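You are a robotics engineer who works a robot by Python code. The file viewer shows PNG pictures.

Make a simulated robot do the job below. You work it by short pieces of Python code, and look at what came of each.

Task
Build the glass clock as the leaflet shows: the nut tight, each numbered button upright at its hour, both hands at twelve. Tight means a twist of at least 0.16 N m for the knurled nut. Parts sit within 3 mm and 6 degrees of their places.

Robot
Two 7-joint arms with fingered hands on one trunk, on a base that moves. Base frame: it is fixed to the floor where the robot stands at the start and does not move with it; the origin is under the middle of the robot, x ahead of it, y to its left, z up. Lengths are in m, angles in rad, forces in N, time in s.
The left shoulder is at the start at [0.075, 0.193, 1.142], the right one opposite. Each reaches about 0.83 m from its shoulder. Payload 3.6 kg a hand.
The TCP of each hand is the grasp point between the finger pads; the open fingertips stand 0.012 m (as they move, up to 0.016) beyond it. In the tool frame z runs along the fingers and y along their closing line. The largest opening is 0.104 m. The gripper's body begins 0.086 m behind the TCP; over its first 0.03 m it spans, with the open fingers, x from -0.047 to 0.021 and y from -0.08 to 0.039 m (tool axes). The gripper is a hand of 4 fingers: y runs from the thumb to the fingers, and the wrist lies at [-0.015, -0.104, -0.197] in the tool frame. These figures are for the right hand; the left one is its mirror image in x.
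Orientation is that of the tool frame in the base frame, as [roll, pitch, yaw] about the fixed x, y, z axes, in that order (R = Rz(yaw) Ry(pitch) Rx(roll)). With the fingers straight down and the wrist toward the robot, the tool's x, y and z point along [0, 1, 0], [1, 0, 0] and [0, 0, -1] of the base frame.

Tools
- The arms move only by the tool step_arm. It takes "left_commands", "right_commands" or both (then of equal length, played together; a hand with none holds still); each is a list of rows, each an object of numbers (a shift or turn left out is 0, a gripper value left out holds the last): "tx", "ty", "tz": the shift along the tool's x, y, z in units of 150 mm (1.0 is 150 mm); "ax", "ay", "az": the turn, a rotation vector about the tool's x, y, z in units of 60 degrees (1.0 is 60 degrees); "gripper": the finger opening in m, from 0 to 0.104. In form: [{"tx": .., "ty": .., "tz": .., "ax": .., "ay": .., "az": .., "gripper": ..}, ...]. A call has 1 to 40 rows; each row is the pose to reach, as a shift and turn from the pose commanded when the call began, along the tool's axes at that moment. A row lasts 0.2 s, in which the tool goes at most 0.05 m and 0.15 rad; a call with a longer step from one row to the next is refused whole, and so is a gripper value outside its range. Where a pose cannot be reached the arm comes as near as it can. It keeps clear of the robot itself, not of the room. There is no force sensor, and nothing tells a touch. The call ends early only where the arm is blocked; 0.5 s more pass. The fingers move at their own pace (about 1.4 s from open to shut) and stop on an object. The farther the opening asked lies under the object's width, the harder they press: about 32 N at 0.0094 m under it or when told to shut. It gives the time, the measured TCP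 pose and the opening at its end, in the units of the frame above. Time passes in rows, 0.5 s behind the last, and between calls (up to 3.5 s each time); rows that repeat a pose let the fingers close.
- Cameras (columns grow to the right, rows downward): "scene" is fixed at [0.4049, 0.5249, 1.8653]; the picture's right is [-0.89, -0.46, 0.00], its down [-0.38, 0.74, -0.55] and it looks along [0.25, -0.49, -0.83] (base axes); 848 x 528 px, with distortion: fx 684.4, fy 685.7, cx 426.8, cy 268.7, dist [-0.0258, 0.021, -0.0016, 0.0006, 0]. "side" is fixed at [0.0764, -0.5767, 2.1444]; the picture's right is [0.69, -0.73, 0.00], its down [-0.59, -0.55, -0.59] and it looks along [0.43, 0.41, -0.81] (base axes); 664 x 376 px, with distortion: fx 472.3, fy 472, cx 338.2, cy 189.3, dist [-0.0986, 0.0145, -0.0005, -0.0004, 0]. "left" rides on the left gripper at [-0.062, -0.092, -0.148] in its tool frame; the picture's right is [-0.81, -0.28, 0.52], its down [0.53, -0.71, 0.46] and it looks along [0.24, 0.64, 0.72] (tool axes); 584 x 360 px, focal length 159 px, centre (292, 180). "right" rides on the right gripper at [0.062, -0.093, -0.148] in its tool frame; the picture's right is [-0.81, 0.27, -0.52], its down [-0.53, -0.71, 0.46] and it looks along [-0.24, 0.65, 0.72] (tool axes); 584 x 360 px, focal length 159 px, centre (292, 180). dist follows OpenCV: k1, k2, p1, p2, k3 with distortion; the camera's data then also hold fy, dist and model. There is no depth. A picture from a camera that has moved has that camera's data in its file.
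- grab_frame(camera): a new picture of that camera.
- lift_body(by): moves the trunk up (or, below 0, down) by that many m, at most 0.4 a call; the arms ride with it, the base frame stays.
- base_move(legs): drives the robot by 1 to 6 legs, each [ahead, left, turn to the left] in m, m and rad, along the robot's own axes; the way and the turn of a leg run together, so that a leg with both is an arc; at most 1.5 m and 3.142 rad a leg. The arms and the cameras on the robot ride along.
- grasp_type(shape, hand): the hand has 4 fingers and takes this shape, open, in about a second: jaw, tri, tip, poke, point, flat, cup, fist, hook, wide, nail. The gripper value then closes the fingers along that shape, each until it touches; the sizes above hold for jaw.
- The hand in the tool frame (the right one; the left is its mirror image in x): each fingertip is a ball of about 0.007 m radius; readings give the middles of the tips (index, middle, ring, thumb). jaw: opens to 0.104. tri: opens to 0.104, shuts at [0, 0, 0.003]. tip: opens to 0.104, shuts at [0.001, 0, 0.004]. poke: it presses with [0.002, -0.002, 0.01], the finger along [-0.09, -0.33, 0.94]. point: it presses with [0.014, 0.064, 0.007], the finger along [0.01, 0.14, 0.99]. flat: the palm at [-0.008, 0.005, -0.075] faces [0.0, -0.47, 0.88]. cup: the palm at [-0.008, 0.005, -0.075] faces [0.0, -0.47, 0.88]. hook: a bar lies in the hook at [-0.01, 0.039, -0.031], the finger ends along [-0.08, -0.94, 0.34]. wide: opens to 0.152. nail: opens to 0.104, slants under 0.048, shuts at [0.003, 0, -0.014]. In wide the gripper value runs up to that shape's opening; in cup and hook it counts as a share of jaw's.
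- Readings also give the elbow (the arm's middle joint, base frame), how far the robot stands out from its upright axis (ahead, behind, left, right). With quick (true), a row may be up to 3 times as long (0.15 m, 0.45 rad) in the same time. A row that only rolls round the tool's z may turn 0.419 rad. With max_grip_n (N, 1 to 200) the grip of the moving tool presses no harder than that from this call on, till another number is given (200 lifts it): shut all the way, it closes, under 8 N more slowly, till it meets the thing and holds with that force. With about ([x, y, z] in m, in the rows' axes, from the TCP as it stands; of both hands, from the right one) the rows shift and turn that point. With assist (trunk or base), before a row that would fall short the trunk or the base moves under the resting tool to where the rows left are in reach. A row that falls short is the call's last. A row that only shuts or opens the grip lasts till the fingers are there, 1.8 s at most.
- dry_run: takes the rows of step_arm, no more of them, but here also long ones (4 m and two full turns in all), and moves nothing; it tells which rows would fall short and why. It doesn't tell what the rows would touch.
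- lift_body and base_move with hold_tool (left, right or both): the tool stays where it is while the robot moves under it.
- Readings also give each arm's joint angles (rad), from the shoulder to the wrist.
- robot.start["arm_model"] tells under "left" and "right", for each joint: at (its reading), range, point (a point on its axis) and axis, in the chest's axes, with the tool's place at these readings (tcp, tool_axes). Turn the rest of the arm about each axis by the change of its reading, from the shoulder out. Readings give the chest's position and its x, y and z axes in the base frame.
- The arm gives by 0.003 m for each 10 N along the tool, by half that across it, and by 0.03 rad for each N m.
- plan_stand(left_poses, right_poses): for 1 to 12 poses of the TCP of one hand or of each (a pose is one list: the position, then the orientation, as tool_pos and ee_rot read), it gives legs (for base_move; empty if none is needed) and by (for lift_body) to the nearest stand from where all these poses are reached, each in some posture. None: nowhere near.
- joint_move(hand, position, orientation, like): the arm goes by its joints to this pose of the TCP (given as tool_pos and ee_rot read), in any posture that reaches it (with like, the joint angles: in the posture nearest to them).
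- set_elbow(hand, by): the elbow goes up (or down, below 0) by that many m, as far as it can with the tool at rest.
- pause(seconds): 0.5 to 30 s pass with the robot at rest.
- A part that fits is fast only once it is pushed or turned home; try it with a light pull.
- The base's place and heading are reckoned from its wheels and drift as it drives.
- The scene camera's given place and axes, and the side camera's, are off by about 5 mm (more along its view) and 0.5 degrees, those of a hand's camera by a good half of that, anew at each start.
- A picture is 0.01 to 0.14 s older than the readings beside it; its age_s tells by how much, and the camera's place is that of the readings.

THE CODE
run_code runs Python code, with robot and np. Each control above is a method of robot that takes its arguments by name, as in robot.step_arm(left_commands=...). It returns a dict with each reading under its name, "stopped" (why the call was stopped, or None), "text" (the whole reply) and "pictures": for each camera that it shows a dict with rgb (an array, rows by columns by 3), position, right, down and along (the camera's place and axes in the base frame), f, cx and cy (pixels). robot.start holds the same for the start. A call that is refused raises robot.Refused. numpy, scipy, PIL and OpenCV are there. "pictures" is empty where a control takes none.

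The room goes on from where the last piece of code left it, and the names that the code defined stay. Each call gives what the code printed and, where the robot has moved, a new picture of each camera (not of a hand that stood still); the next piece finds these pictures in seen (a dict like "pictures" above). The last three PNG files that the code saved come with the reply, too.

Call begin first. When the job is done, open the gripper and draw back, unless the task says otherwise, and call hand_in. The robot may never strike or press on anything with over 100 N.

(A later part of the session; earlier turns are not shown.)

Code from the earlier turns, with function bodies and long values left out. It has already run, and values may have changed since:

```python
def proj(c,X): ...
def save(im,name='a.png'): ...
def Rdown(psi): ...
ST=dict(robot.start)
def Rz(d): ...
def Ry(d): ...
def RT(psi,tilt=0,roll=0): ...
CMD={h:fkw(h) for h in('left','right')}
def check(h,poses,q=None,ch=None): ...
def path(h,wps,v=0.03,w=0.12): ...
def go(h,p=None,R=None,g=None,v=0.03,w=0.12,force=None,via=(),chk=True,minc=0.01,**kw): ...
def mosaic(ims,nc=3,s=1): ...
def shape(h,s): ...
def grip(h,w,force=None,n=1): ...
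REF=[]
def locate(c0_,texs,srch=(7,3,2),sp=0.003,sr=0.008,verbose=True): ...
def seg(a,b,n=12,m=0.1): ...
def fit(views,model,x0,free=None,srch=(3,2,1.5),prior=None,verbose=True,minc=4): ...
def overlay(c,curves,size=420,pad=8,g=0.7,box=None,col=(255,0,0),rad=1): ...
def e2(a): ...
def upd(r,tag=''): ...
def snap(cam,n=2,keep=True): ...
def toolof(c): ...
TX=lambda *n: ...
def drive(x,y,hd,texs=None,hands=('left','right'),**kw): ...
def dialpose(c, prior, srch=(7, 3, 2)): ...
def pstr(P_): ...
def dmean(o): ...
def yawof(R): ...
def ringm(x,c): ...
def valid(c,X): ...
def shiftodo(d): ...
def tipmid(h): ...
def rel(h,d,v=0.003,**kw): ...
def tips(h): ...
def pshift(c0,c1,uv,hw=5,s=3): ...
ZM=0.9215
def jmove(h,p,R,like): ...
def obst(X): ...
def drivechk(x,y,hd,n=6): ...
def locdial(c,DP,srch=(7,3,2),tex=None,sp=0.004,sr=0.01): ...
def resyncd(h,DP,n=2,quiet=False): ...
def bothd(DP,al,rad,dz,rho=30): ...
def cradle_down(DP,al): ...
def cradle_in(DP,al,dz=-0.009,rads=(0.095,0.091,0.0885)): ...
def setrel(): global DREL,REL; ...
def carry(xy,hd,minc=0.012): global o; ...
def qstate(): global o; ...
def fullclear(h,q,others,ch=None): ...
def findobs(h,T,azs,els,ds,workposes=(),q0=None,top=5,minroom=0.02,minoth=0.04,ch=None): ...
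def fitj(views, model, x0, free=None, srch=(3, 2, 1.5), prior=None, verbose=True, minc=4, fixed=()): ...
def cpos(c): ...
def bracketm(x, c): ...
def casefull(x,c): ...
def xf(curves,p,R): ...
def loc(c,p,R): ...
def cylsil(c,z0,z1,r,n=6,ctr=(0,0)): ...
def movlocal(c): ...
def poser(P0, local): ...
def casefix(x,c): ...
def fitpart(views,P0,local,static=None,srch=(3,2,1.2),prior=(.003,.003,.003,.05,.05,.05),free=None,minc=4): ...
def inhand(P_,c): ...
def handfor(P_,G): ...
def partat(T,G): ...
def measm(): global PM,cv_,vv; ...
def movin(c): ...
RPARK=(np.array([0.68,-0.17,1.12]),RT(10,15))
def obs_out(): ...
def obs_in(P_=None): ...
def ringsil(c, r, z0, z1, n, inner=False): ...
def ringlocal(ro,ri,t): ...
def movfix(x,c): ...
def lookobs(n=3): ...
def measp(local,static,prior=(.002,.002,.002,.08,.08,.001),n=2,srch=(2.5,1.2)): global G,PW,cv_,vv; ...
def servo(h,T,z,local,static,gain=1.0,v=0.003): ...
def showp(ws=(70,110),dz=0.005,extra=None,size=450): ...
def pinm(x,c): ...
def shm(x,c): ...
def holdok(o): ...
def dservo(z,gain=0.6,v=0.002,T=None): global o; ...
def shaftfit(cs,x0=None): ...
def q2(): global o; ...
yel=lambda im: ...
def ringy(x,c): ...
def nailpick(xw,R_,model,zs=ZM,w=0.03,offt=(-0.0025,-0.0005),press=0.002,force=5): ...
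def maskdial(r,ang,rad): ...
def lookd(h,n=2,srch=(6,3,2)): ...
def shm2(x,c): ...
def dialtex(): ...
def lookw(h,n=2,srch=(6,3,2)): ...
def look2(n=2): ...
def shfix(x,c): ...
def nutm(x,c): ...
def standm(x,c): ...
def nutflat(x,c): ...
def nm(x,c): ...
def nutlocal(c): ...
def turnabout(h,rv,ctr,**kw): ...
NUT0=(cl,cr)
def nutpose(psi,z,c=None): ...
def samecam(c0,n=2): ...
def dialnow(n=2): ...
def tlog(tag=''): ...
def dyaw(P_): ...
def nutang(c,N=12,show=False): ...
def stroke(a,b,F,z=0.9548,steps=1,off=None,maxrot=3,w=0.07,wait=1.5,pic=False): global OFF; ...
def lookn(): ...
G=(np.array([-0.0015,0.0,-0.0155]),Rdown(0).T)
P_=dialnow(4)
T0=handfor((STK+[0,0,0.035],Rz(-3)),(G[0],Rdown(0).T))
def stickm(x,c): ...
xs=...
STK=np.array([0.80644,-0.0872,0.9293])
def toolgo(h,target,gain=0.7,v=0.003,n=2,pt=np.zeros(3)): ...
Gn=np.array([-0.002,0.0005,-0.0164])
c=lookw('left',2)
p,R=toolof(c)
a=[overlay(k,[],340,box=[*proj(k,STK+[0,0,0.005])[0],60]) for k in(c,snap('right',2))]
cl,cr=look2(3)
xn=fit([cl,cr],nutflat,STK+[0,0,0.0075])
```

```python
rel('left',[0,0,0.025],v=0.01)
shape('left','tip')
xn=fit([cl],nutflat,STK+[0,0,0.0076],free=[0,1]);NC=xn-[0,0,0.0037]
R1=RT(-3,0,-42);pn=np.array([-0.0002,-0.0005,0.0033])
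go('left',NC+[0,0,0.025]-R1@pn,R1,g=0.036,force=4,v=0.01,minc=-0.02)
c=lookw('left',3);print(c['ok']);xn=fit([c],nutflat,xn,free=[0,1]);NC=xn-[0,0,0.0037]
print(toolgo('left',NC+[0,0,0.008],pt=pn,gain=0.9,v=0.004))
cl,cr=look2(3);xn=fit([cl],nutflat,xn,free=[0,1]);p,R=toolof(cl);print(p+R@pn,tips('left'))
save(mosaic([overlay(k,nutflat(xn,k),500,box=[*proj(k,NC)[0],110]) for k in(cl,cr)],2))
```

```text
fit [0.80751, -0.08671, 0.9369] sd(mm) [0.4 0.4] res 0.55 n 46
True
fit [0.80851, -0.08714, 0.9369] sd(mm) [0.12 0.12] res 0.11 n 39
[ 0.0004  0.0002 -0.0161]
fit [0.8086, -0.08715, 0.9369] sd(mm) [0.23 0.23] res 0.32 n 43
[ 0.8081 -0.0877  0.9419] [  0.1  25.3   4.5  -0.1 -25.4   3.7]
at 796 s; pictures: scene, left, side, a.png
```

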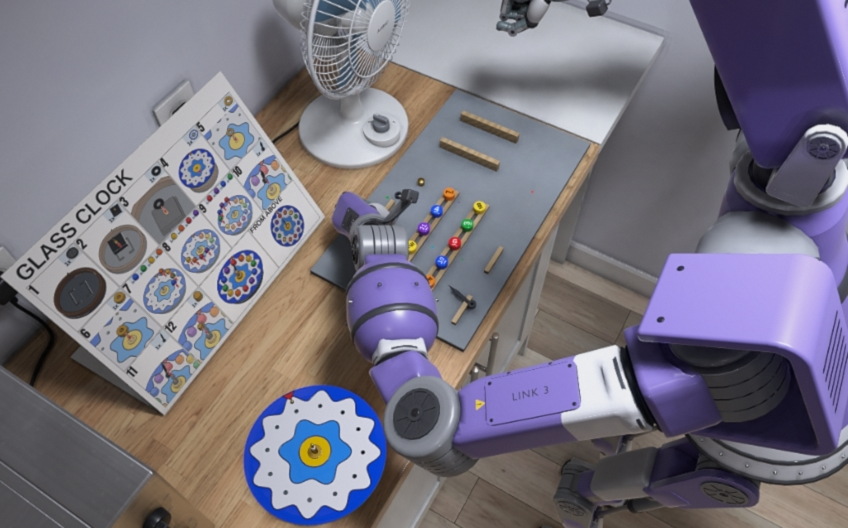

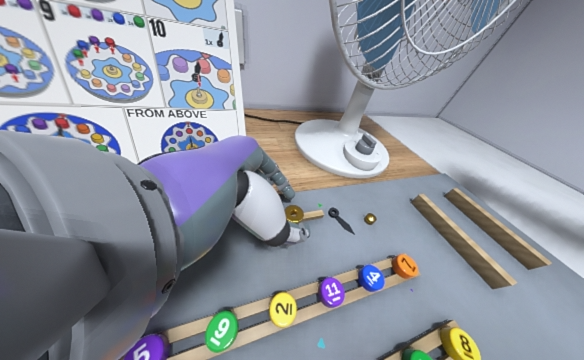

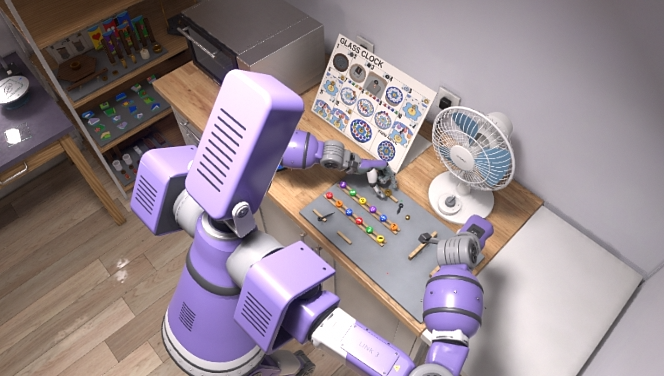

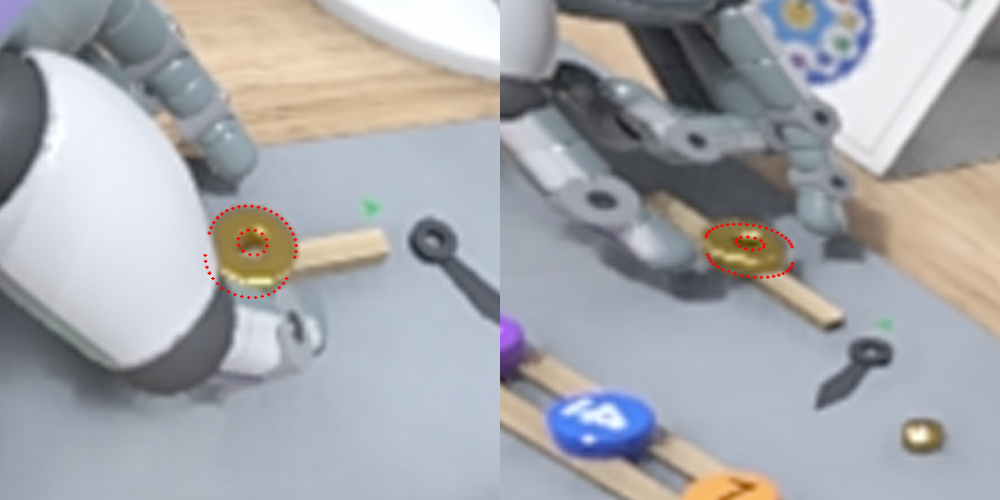

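```python
NC=np.array([0.808,-0.0871,0.9335])
print(toolgo('left',NC,pt=pn,gain=0.8,v=0.002))
cl,cr=look2(2);p,R=toolof(cl);print(p+R@pn,CMD['left'][0]+R@pn)
a=[overlay(k,[],400,box=[*proj(k,NC)[0],70]) for k in(cl,cr)]
grip('left',0.0,force=4,n=2);upd(robot.pause(seconds=1.5));print(ST['left_grip_width'],tips('left'))
rel('left',[0,0,0.012],v=0.003);upd(robot.pause(seconds=1.5));print(ST['left_grip_width'],tips('left'))
cl,cr=look2(2)
save(mosaic(a+[overlay(k,[],400,box=[*proj(k,NC+[0,0,0.012])[0],70]) for k in(cl,cr)],2))
```

```text
[-0.0001  0.0006 -0.0084]
[ 0.8077 -0.0866  0.9335] [ 0.8078 -0.086   0.9336]
0.0156 [ -0.4  15.1   3.9   0.7 -18.4   3.4]
0.0155 [ -0.4  15.1   3.9   0.7 -18.4   3.4]
at 803 s; pictures: scene, left, side, a.png
```

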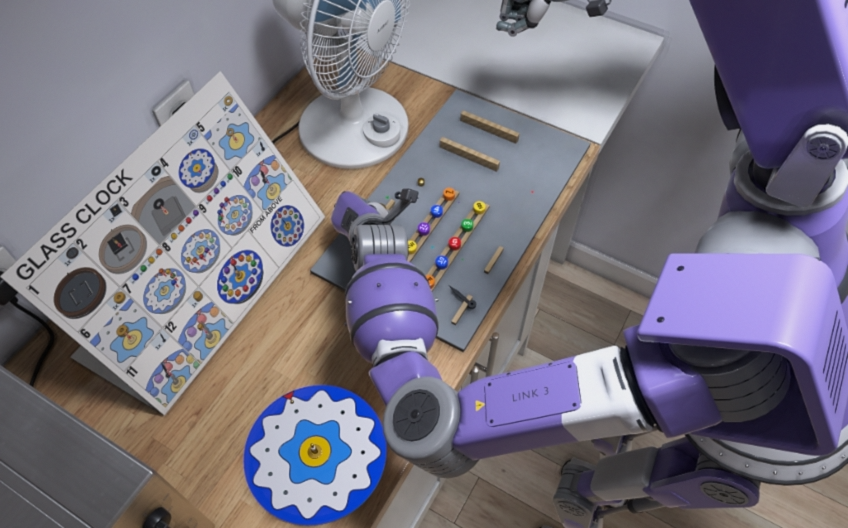

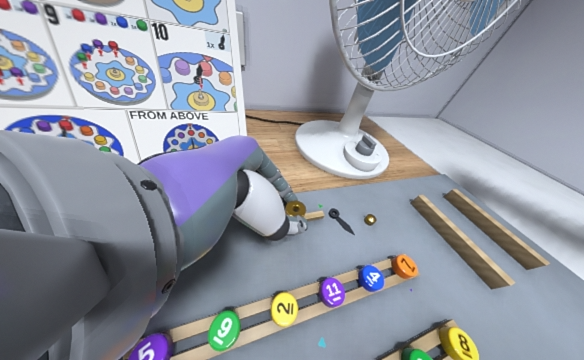

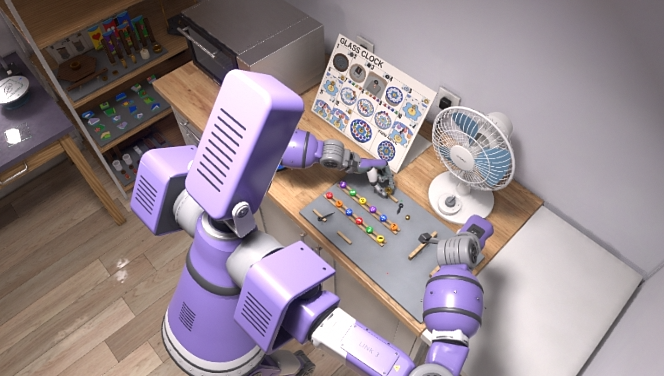

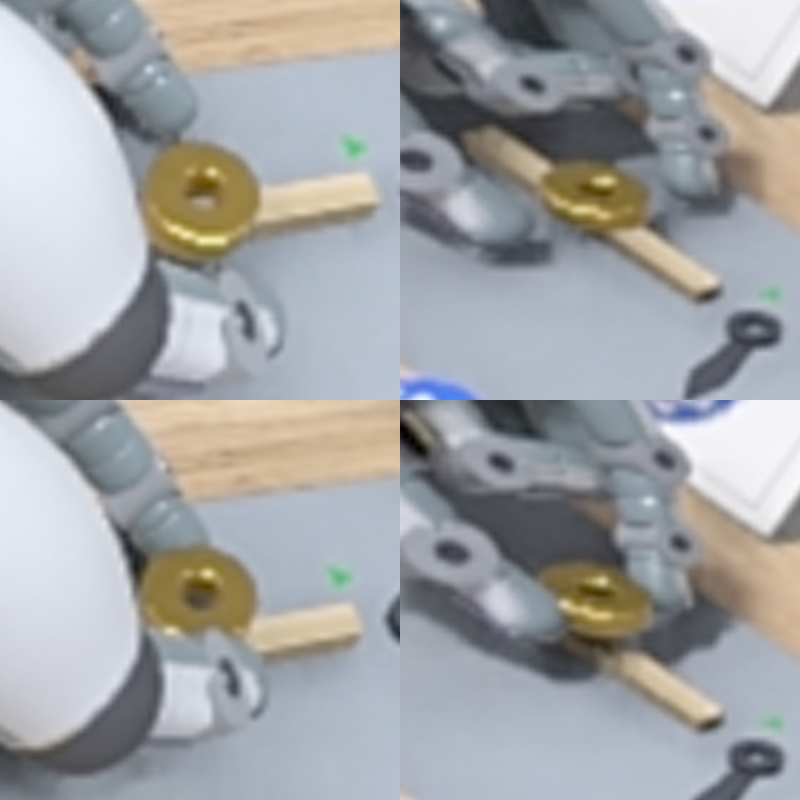

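```python
def npz(pc,R_): return np.array(pc)-R_@pn,R_
wps=[npz([0.80,-0.087,0.968],RT(-3,0,-30)),npz([0.76,-0.12,0.968],RT(-20,0,0)),npz([0.66,-0.21,0.968],RT(-70,0,10)),npz([0.635,-0.232,0.96],RT(-90,0,20)),npz([0.635,-0.235,0.942],RT(-90,0,48))]
print(check('left',path('left',wps)))
for P_ in wps:
    go('left',*P_,v=0.015,w=0.08,minc=-0.03);print(ST['left_grip_width'],tips('left'))
cl=snap('left',3);cr=snap('right',3);pc=cl['tool'][0]+cl['tool'][1]@pn;print(pc)
R_=Ry(-90);PW,vv,cv_=fitpart([cl,cr],(pc+R_@[0,0,0.004],R_),lambda c:nutlocal(c)[:1],prior=(.002,.002,.002,.15,.15,.15))
print(PW[1][:,2])
save(mosaic([overlay(k,u,450,box=[*proj(k,pc)[0],60]) for k,u in zip(vv,cv_)],2))
```

```text
{'err': np.float64(0.0), 'room': (0.006, 'mat/fing'), 'other': (0.154, 'fore/cam'), 'q': array([ 1.35,  0.15, -1.79,  1.92,  0.04, -1.1 ,  0.28]), 'margin': 0.55}
0.0155 [ -0.4  15.1   3.9   0.7 -18.4   3.4]
0.0155 [ -0.4  15.1   3.9   0.7 -18.4   3.4]
0.0177 [ -0.4  15.1   3.9  -1.5 -18.    3.1]
0.0177 [ -0.4  15.1   3.9  -1.5 -18.    3.1]
0.0177 [ -0.4  15.1   3.9  -1.5 -18.    3.1]
[ 0.6342 -0.2338  0.9421]
part [ 0.6294 -0.2331  0.9424] yaw 1.11 tilt [-57.12  -0.11] sd [  1.14   1.06   1.16 149.89  21.64  25.81] res 0.33
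[-0.9969 -0.0019  0.0784]
at 813 s; pictures: scene, left, side, a.png
```

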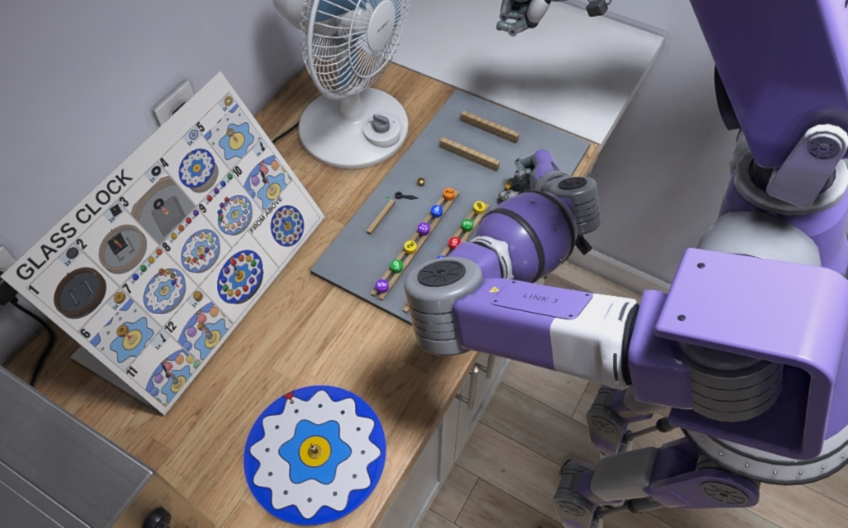

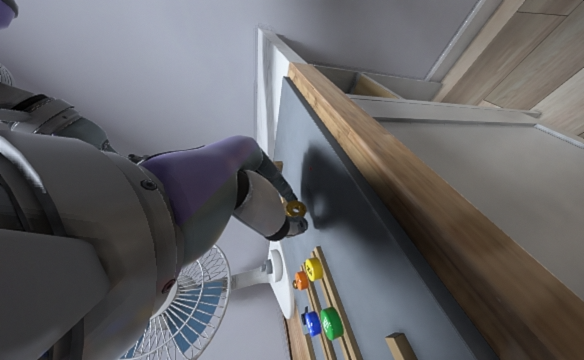

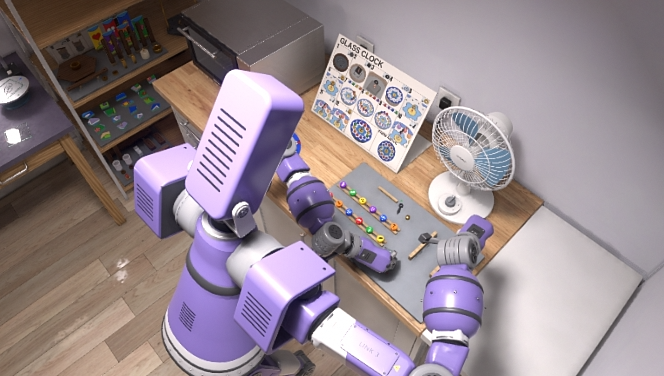

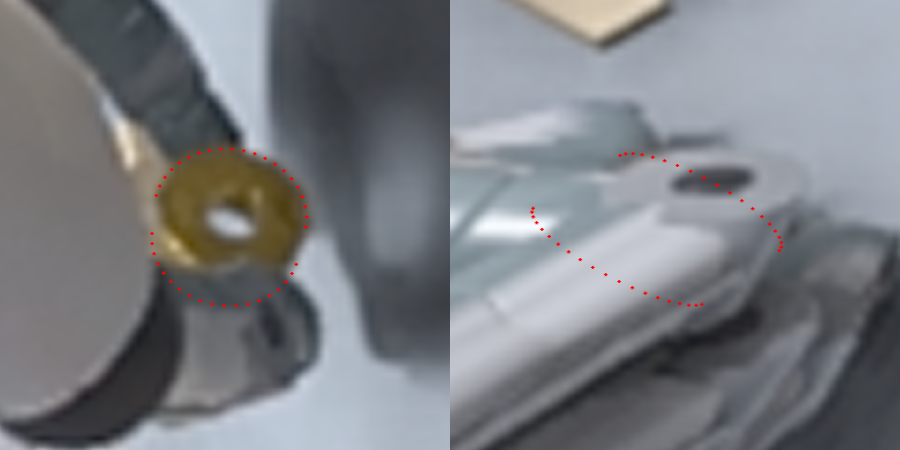

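```python
rel('left',[0,0,ZM+0.0108-pc[2]],v=0.002)
c=snap('left',2);print(c['tool'][0]+c['tool'][1]@pn,tips('left'))
a=[overlay(c,[],400,box=[*proj(c,pc)[0],70])]
grip('left',0.038,n=2)
pcc=CMD['left'][0]+CMD['left'][1]@pn
c=snap('left',2);a.append(overlay(c,[],400,box=[*proj(c,pc)[0],70]))
go('left',*npz(pcc+[0,0,0.012],RT(-90,0,-5)),via=[npz(pcc+[0,0,0.004],RT(-90,0,40))],w=0.08,chk=False)
c=snap('left',3)
xn=fit([c],standm,[*pc[:2],ZM+0.011,0],free=[0,1,3],prior=[.01,.01,.01,.3]);p,R=c['tool'];print(R.T@(xn[:3]-p),p)
save(mosaic(a+[overlay(c,standm(xn,c),400,pad=25)],3))
```

```text
[ 0.6353 -0.234   0.9333] [ -0.4  15.1   3.9  -1.5 -18.    3.1]
fit [0.63556, -0.23314, 0.9325, -0.00249] sd(mm) [ 0.09  0.22 13.  ] res 0.09 n 32
[ 0.001  -0.0015  0.0158] [ 0.6359 -0.2346  0.9484]
at 818 s; pictures: scene, left, side, a.png
```

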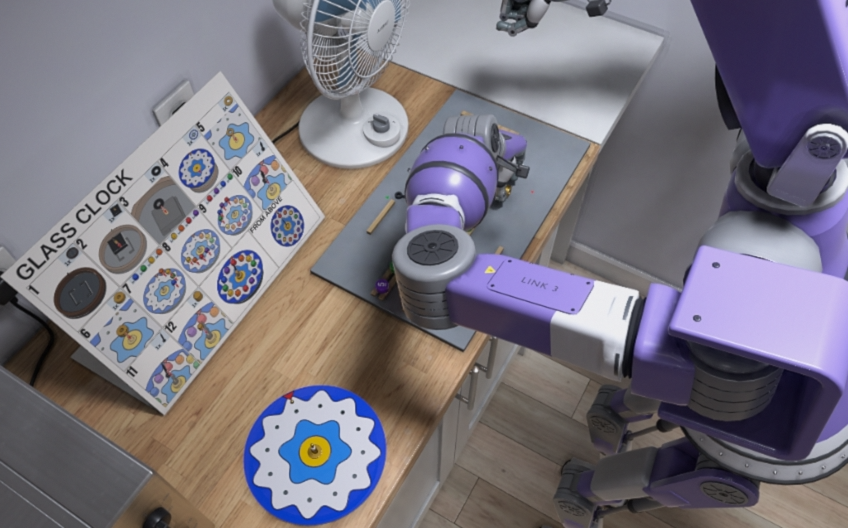

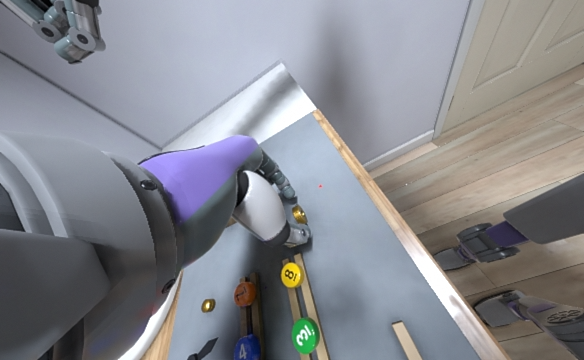

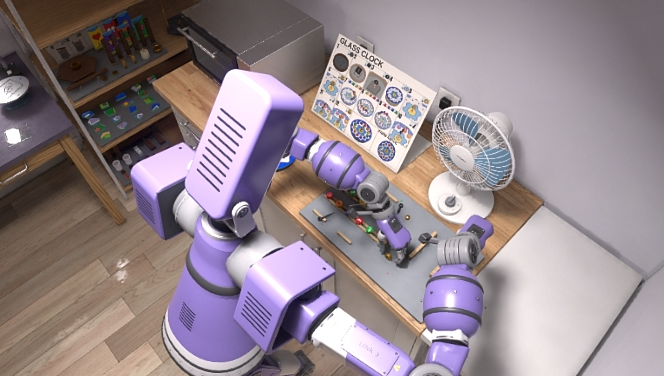

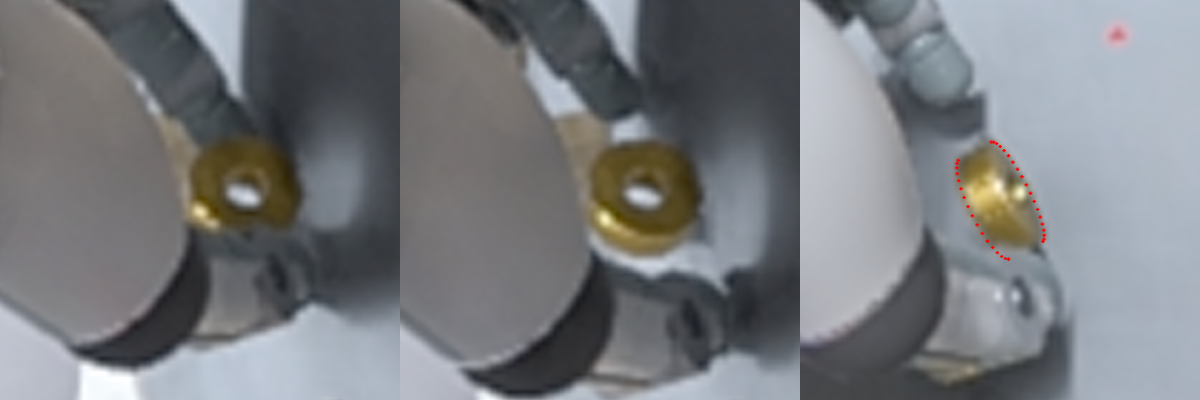

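```python
e=np.r_[xn[:2],ZM+0.0108]-(p+R@pn);rel('left',e,v=0.003)
grip('left',0.0,force=4,n=2);upd(robot.pause(seconds=1));print(ST['left_grip_width'],tips('left'))
pcc=CMD['left'][0]+CMD['left'][1]@pn
go('left',*npz(pcc+[0,0,0.006],RT(-90,0,-5)),v=0.003,chk=False)
go('left',*npz(pcc+[0,0,0.006],RT(-90,0,44)),w=0.08,chk=False);print(ST['left_grip_width'],tips('left'))
rel('left',[0,0,-0.0062],v=0.002)
c=snap('left',2);a=[overlay(c,[],400,box=[*proj(c,pc)[0],70])]
grip('left',0.04,n=2)
c=snap('left',2);a.append(overlay(c,[],400,box=[*proj(c,pc)[0],70]))
go('left',CMD['left'][0]+[-0.01,0,0.04],None,v=0.01,chk=False)
go('left',[0.635,-0.235,0.98],RT(-30),v=0.02)
shape('left','nail')
cl=snap('left',3);a.append(overlay(cl,[],400,box=[*proj(cl,[0.63,-0.235,0.925])[0],70]))
save(mosaic(a,3))
```

```text
0.0159 [ -0.4  14.    4.3   0.2 -19.2   2.5]
0.0159 [ -0.4  14.    4.3   0.2 -19.2   2.5]
at 835 s; pictures: scene, left, side, a.png
```

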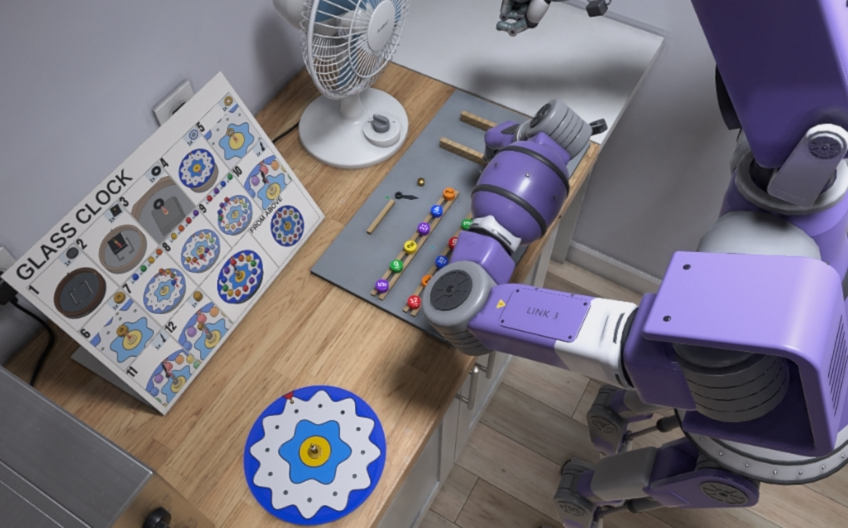

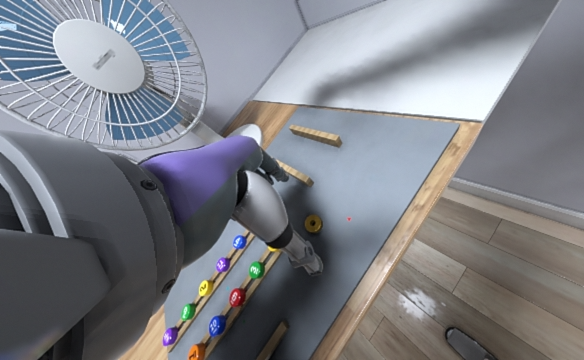

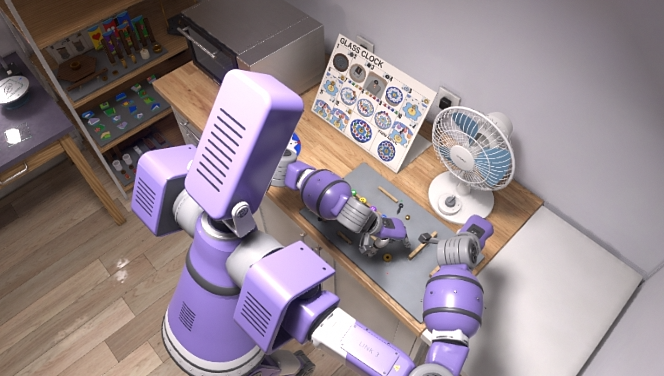

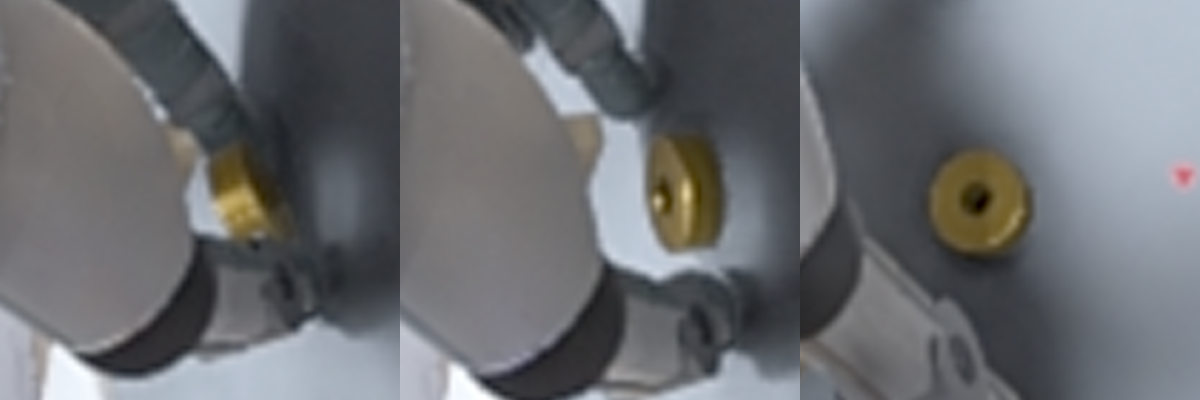

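```python
xn=fit([cl],nutflat,[0.63,-0.233,ZM+0.0078],free=[0,1],srch=(5,3,1.5))
c,x=nailpick(xn,RT(-30),nutflat,w=0.034,press=0.001,offt=(-0.002,-0.0005))
a=[overlay(c,nutflat(x,c),400,pad=25)]
grip('left',0.0,force=5);print(ST['left_grip_width'],tips('left'))
rel('left',[0,0,0.010],v=0.003);print(ST['left_grip_width'],tips('left'))
upd(robot.pause(seconds=3));print(ST['left_grip_width'],tips('left'))
c=snap('left',2);a.append(overlay(c,[],400,box=[290,205,50]))
save(mosaic(a,2))
```

```text
fit [0.6338, -0.23207, 0.9293] sd(mm) [0.22 0.2 ] res 0.27 n 51
fit [0.63281, -0.23219, 0.9293] sd(mm) [0.16 0.15] res 0.23 n 47
err [-1.3282  1.0421] [ 0.6356 -0.2317  0.9195]
fit [0.63262, -0.232, 0.9293] sd(mm) [0.24 0.22] res 0.36 n 47
in tool [-0.0026 -0.0003 -0.0144] [ 0.6342 -0.2298  0.9149] [ 0.6342 -0.2298  0.9146]
0.0186 [ -3.5  17.1 -13.5  -3.5 -17.7 -15.4]
0.0176 [ -2.1  16.3 -12.6  -3.5 -17.7 -15.4]
0.0175 [ -2.1  16.3 -12.6  -3.5 -17.7 -15.4]
at 847 s; pictures: scene, left, side, a.png
```

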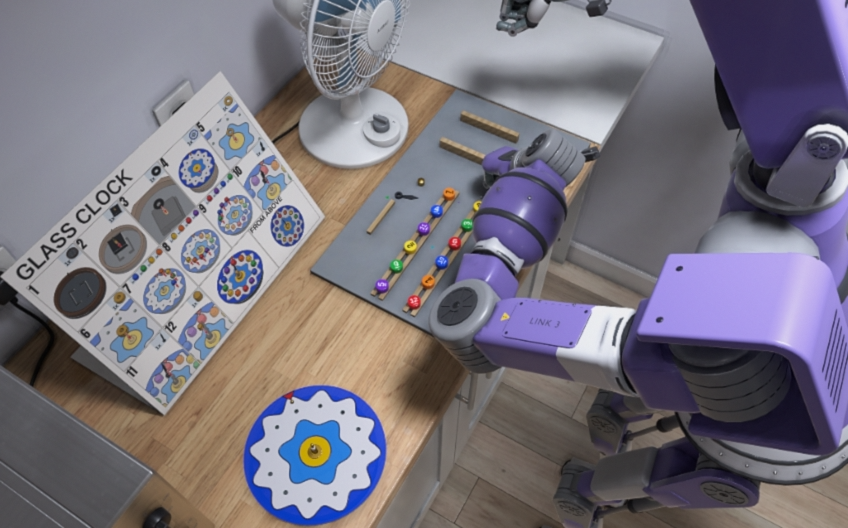

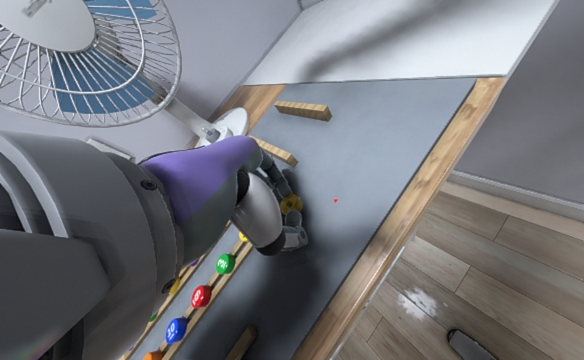

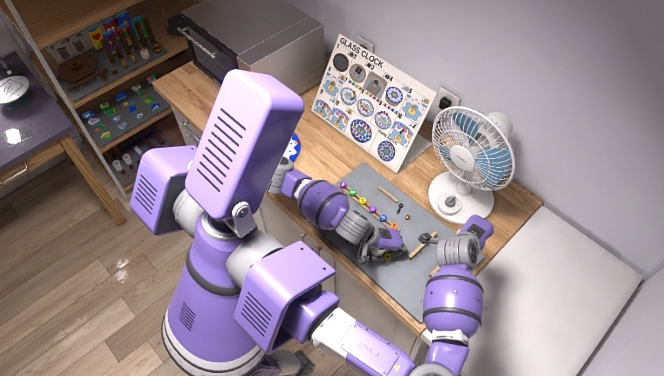

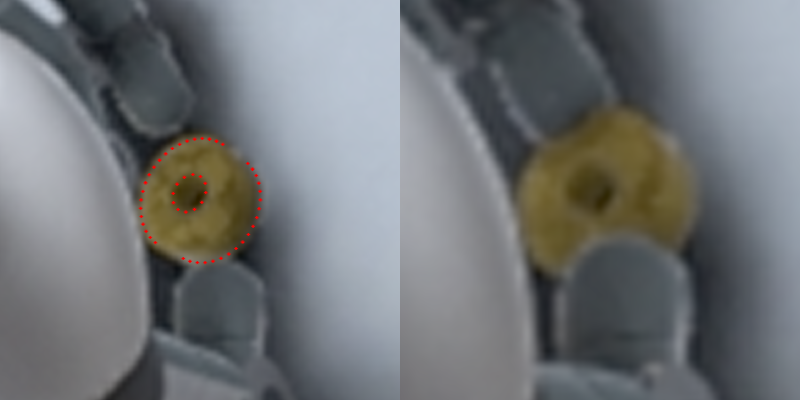

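```python
rel('left',[0,0,0.035],v=0.008)
go('left',[0.635,-0.20,0.97],RT(-25),v=0.012)
go('left',[0.68,-0.02,0.985],RT(-10),v=0.02);print(ST['left_grip_width'],tips('left'))
print(drivechk(0.22,0.10,0.0))
drive(0.22,0.10,0.0,texs=TX('leaf'));print(ST['left_grip_width'],tips('left'))
DP=(np.array([0.6764,0.3169,0.9437]),Rz(-33.25));SH=np.array([0.6762,0.3168])
G=(np.array([-0.002,-0.0005,-0.0145]),Rdown(0).T)
T0=handfor((np.r_[SH,1.004],Rz(25)),G)
go('left',*T0,via=[([0.66,0.20,0.995],None)],v=0.02,minc=-0.01);print(ST['left_grip_width'],tips('left'))
go('right',*RPARK)
obs_in()
def redial(hs=('left','right'),n=3,setit=True):
    global DP
    out=[]
    for h in hs:
        c=locate(snap(h,n),TX('leaf','counter'),srch=(6,3,2),sp=0.002,sr=0.005,verbose=False);P_=dialpose(c,DP);print(h,c['ok'],pstr(P_))
        if P_ is not None: out.append(P_)
    p=np.mean([P_[0] for P_ in out],0);y=np.mean([dyaw(P_) for P_ in out])
    if setit: DP=(np.r_[p[:2],0.9437],Rz(y))
    return p,y
redial()
cl,cr=look2(3)
shm=lambda x,c:cylsil(c,0.9635,0.970,0.0019,8,ctr=x[:2])+cylsil(c,0.956,0.960,0.0028,5,ctr=x[:2])+cylsil(c,0.947,0.9535,0.004,6,ctr=x[:2])
xs=fit([cl,cr],shm,[*DP[0][:2]],srch=(2,1));SH=xs[:2];print(DP[0],SH)
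measp(nutlocal,None,prior=(.002,.002,.002,.1,.1,.001),srch=(4,2.5,1.2));print(G[0]);showp((70,110),dz=0.012,extra=shfix)
```

```text
0.0175 [ -2.1  16.3 -12.6  -3.5 -17.7 -15.4]
(0.035, 'mat/fing')
odo fix [[0.7, -0.5, -0.4], [0.5, 0.1, 0.4]] [-0.1   0.19]
base [ 0.2152  0.0899 -0.0029]
0.0175 [ -2.1  16.3 -12.6  -3.5 -17.7 -15.4]
0.0175 [ -2.1  16.3 -12.6  -3.5 -17.7 -15.4]
left True [0.6769 0.318  0.9422] yaw -33.73 tilt [-0.94  0.24]
right True [0.6774 0.3184 0.9429] yaw -33.43 tilt [ 0.01 -0.28]
fit [0.67743, 0.31909] sd(mm) [0.06 0.29] res 0.23 n 63
[0.6771 0.3182 0.9437] [0.6774 0.3191]
part [0.6785 0.3162 1.0059] yaw 24.68 tilt [1.39 0.71] sd [ 0.1   0.19  0.12  6.47 10.26  1.  ] res 0.16
[-0.0029  0.0003 -0.0132]
at 863 s; pictures: scene, right, left, side, a.png
```

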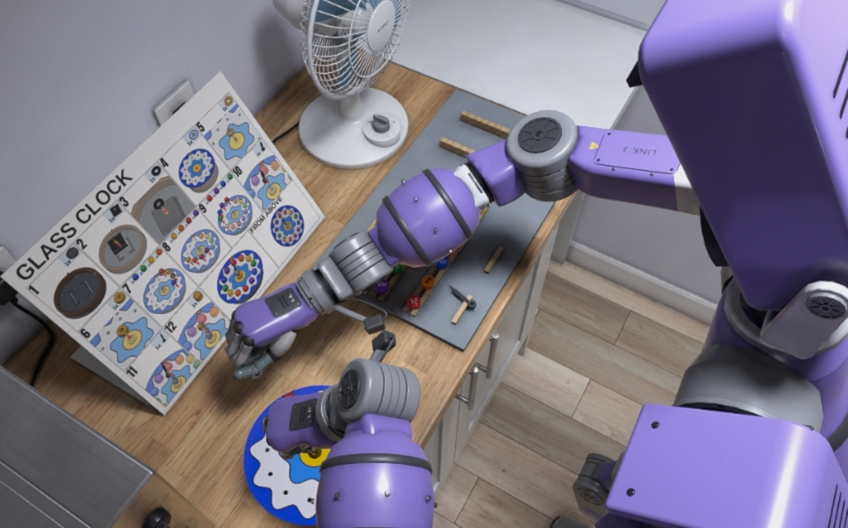

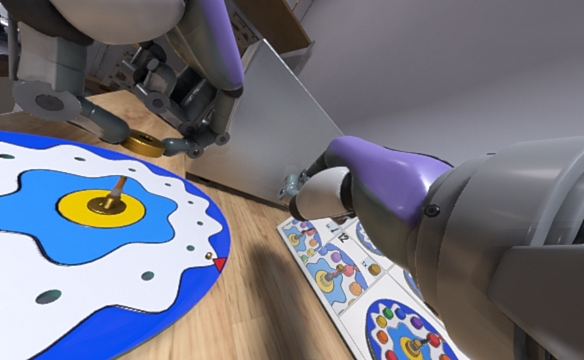

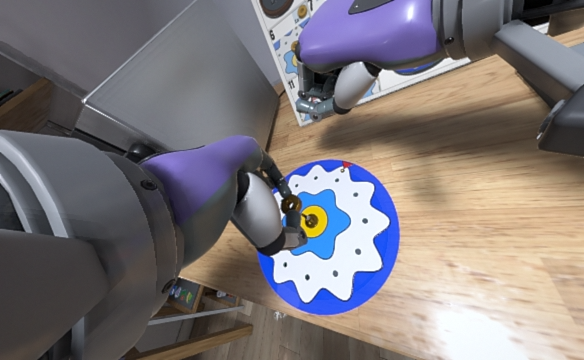

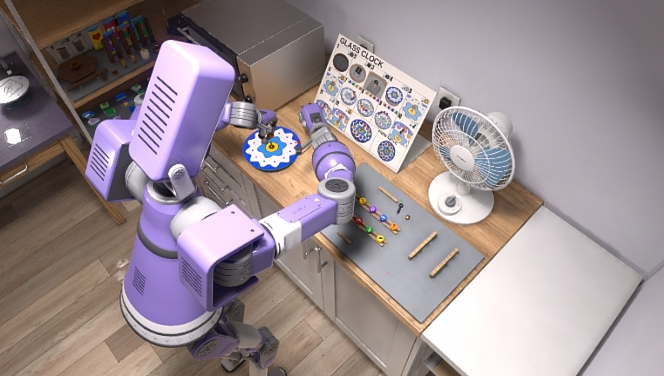

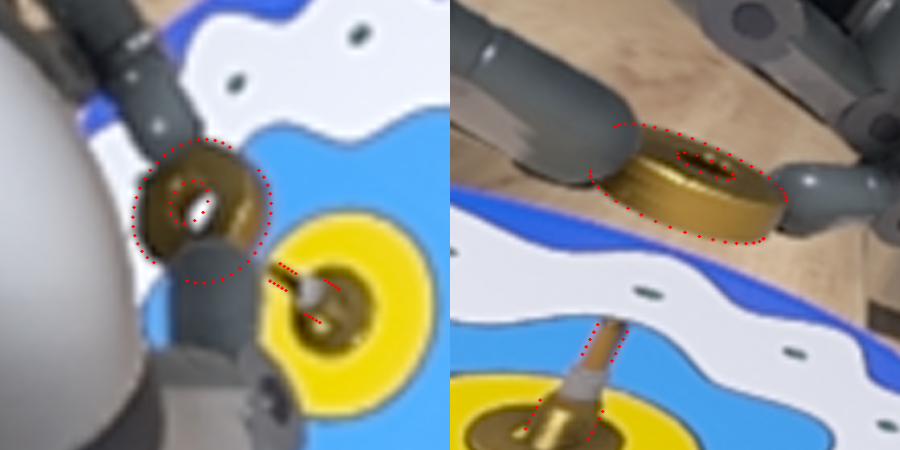

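```python
CR0=lookw('right',4);B_=[*proj(CR0,[*SH,0.955])[0],80]
servo('left',SH,0.986,nutlocal,None,gain=0.8,v=0.005)
xs=fit(vv,shm,[*SH],srch=(2,1));SH=(SH+xs[:2])/2
servo('left',SH,0.982,nutlocal,None,gain=0.6,v=0.003)
servo('left',SH,0.974,nutlocal,None,gain=0.5,v=0.002)
servo('left',SH,0.968,nutlocal,None,gain=0.5,v=0.002)
servo('left',SH,0.965,nutlocal,None,gain=0.5,v=0.001)
ims=[overlay(vv[1],[],340,box=B_,g=0.55)]
for k in range(7):
    rel('left',[0,0,-0.0015],v=0.001);measp(nutlocal,None);t_=toolof(vv[0])[0];print(CMD['left'][0],t_,G[0],tips('left'));ims.append(overlay(vv[1],[],340,box=B_,g=0.55))
    if t_[2]-CMD['left'][0][2]>0.0028 or G[0][2]<-0.0155: break
save(mosaic(ims,4))
```

```text
part [0.677  0.3176 0.9852] yaw 24.59 tilt [0.75 1.04] sd [0.09 0.19 0.16 6.94 9.59 1.  ] res 0.13
fit [0.67752, 0.31764] sd(mm) [0.07 0.4 ] res 0.3 n 55
part [0.6764 0.3185 0.9816] yaw 24.64 tilt [1.19 2.18] sd [ 0.1   0.18  0.17  7.03 10.33  1.  ] res 0.12
part [0.6781 0.3183 0.9743] yaw 24.68 tilt [1.21 1.75] sd [ 0.13  0.26  0.24 11.8  14.33  1.  ] res 0.21
part [0.6773 0.3175 0.9673] yaw 24.71 tilt [1.81 0.04] sd [ 0.12  0.24  0.25 10.34 13.14  1.  ] res 0.17
part [0.6776 0.3174 0.9658] yaw 24.68 tilt [-0.71 -3.63] sd [ 0.13  0.26  0.27 16.07 18.92  1.  ] res 0.2
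part [0.6778 0.3178 0.9651] yaw 24.54 tilt [-1.43 -6.45] sd [ 0.17  0.37  0.34 23.18 30.31  1.  ] res 0.33
[0.6756 0.322  0.9487] [0.6762 0.3207 0.9519] [-0.0032  0.0002 -0.0132] [ -2.1  16.3 -12.6  -2.2 -18.  -14.7]
at 869 s; pictures: scene, left, side, a.png
```

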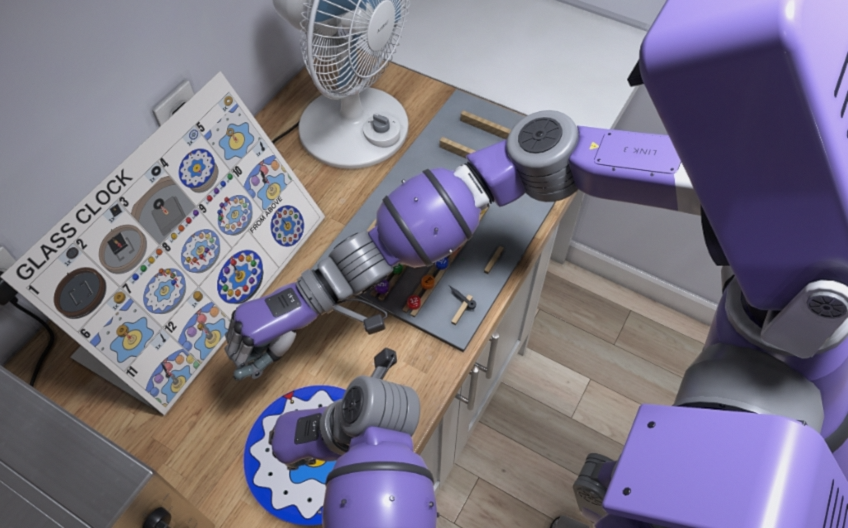

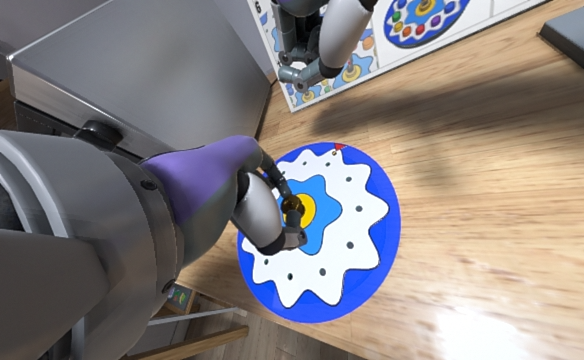

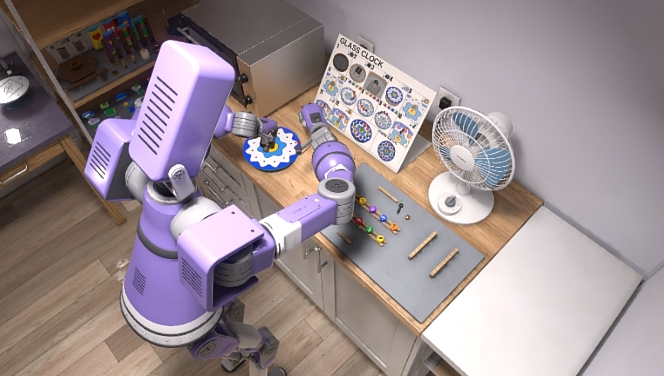

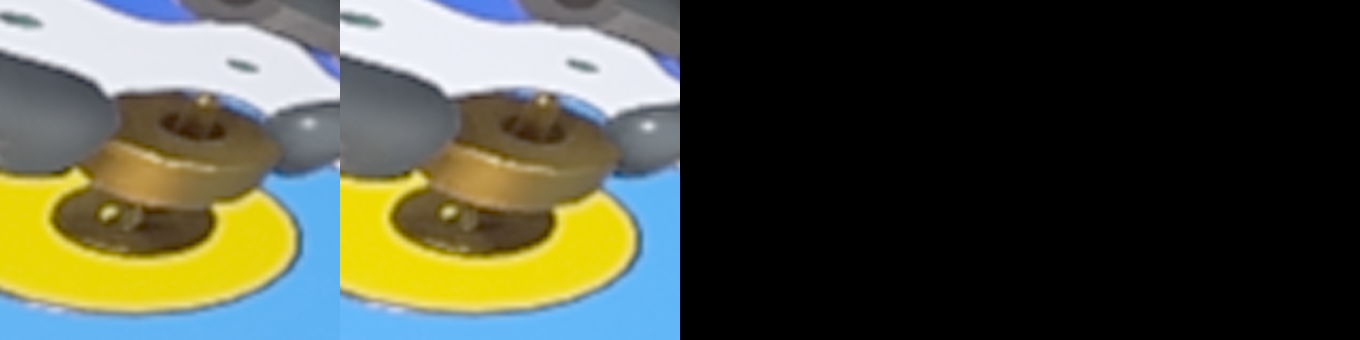

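```python
rel('left',[0,0,0.003],v=0.001);measp(nutlocal,None);t_=toolof(vv[0])[0];print(CMD['left'][0],t_,G[0],tips('left'))
rel('left',[0,0.001,0],v=0.001);measp(nutlocal,None);t_=toolof(vv[0])[0];print(CMD['left'][0],t_,G[0],tips('left'))
ims=[overlay(vv[1],cv_[1],340,box=B_,g=0.55)]
for k in range(7):
    rel('left',[0,0,-0.0015],v=0.001);measp(nutlocal,None);t_=toolof(vv[0])[0];print(CMD['left'][0],t_,G[0],tips('left'));ims.append(overlay(vv[1],[],340,box=B_,g=0.55))
    if t_[2]-CMD['left'][0][2]>0.0035 or G[0][2]<-0.0155: break
save(mosaic(ims,4))
```

```text
part [0.6773 0.3185 0.9657] yaw 24.75 tilt [-2.07 -3.61] sd [ 0.14  0.3   0.28 15.55 22.03  1.  ] res 0.24
[0.6756 0.322  0.9517] [0.6757 0.3212 0.953 ] [-0.003   0.0003 -0.0127] [ -2.1  16.3 -12.6  -2.2 -18.  -14.7]
part [0.6775 0.3189 0.9662] yaw 24.78 tilt [ 0.62 -0.91] sd [ 0.12  0.25  0.27 11.55 15.3   1.  ] res 0.19
[0.6756 0.323  0.9517] [0.6758 0.3213 0.9535] [-0.0028  0.0005 -0.0127] [ -2.1  16.3 -12.6  -2.2 -18.  -14.7]
part [0.6776 0.3201 0.9657] yaw 24.79 tilt [ 1.1  -0.36] sd [ 0.13  0.26  0.26 11.41 15.09  1.  ] res 0.19
[0.6756 0.323  0.9502] [0.676  0.3226 0.9529] [-0.0029  0.0004 -0.0129] [ -2.1  16.3 -12.6  -2.2 -18.  -14.7]
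part [0.6776 0.3199 0.9649] yaw 24.77 tilt [-1.73 -2.85] sd [ 0.13  0.27  0.27 13.57 18.06  1.  ] res 0.2
[0.6756 0.323  0.9487] [0.676  0.3226 0.9518] [-0.003   0.0003 -0.0131] [ -2.1  16.3 -12.6  -2.2 -18.  -14.7]
part [0.6773 0.3191 0.9628] yaw 24.75 tilt [ 3.49 -1.76] sd [ 0.15  0.34  0.33 17.16 23.45  1.  ] res 0.24
[0.6756 0.323  0.9472] [0.6758 0.3223 0.9495] [-0.0035  0.0001 -0.0133] [ -2.1  16.3 -12.6  -2.2 -18.  -14.7]
part [0.6776 0.3187 0.96  ] yaw 24.63 tilt [-0.04  1.65] sd [ 0.18  0.34  0.34 20.56 25.09  1.  ] res 0.24
[0.6756 0.323  0.9457] [0.6758 0.3225 0.9478] [-0.0041  0.     -0.0123] [ -2.6  14.8 -13.9  -3.4 -17.4 -14.9]
part [0.6769 0.3182 0.9582] yaw 24.46 tilt [-4.43 -4.34] sd [ 0.15  0.29  0.28 15.7  21.17  1.  ] res 0.23
[0.6756 0.323  0.9442] [0.6758 0.3225 0.9467] [-0.0043 -0.0009 -0.0115] [ -2.6  14.8 -13.9  -3.4 -17.4 -14.9]
part [0.6769 0.3181 0.9571] yaw 24.48 tilt [-4.27 -3.49] sd [ 0.15  0.3   0.29 15.51 22.51  1.  ] res 0.24
[0.6756 0.323  0.9427] [0.6761 0.3228 0.9454] [-0.0045 -0.0012 -0.0118] [ -2.6  14.8 -13.9  -3.4 -17.4 -14.9]
part [0.6774 0.3189 0.9551] yaw 24.40 tilt [ 0.08 -3.11] sd [ 0.14  0.28  0.29 19.59 21.78  1.  ] res 0.22
[0.6756 0.323  0.9412] [0.6759 0.3224 0.9444] [-0.0037 -0.0001 -0.0108] [ -3.   14.7 -13.2  -2.4 -17.1 -15.5]
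at 874 s; pictures: scene, left, side, a.png
```

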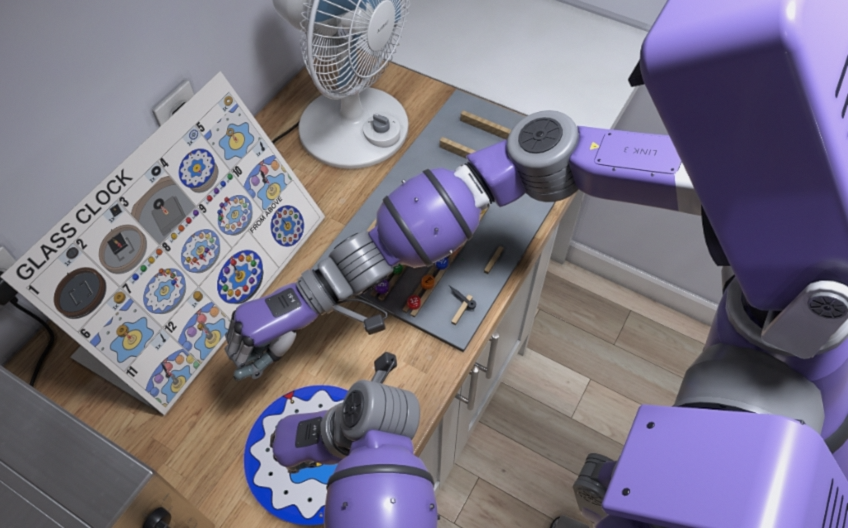

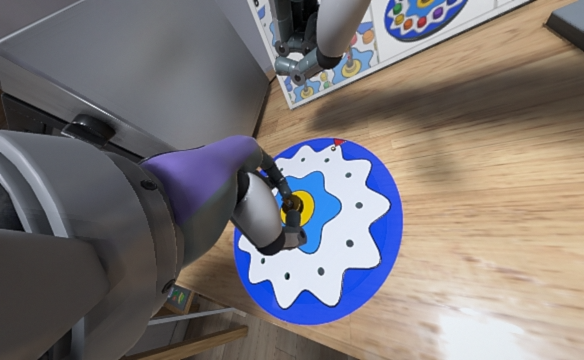

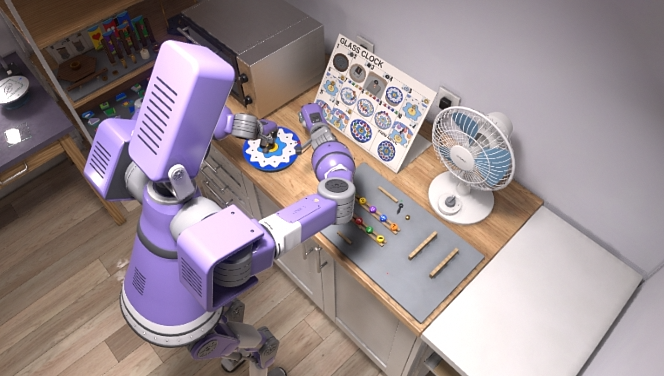

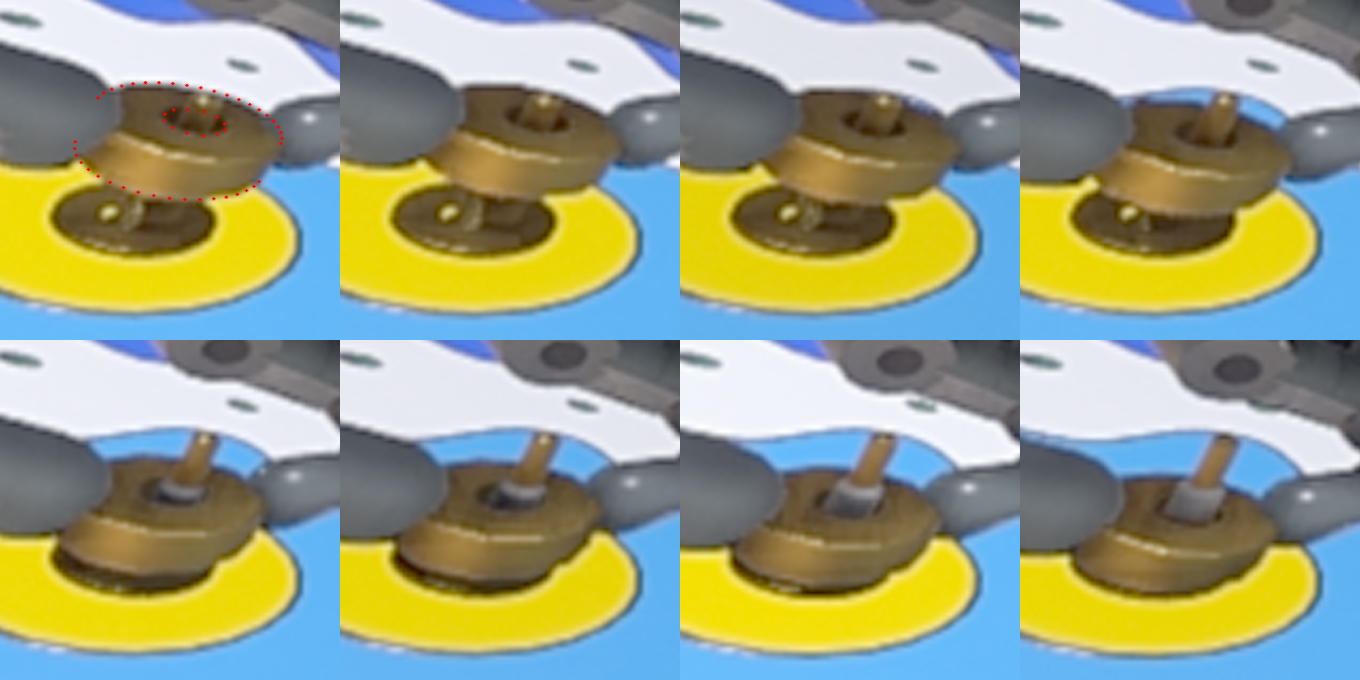

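```python
grip('left',0.036,n=2)
rel('left',[0,0,0.04],v=0.008)
cl,cr=look2(4)
x=fit([cl,cr],lambda x,c:nm(x,c),[*SH,0.954,0,0,0.0114,0.0077,0.004],free=[0,1,2,3,4],srch=(2.5,1.2,1),prior=[.003,.003,.003,.1,.1,.002,.002,.001]);print(np.degrees(x[3:5]))
xs=fit([cl,cr],lambda x,c:shm(x,c)[:4],[*SH],srch=(2,1));print(nutang(cr))
save(mosaic([overlay(k,[],600,box=[*proj(k,[*s_,0.955])[0],60],g=0.55) for k,s_ in((NUT0[1],[0.6763,0.3183]),(cr,SH))],2))
```

```text
fit [0.67741, 0.31853, 0.95565, 0.0309, -0.00301, 0.0114, 0.0077, 0.004] sd(mm) [ 0.07  0.15  0.14 10.85 13.3 ] res 0.16 n 108
[ 1.7706 -0.1725]
fit [0.67749, 0.31947] sd(mm) [0.07 0.36] res 0.23 n 44
(0.027, 4.9, array([0.6772, 0.3189, 0.9534]))
at 877 s; pictures: scene, left, side, a.png
```

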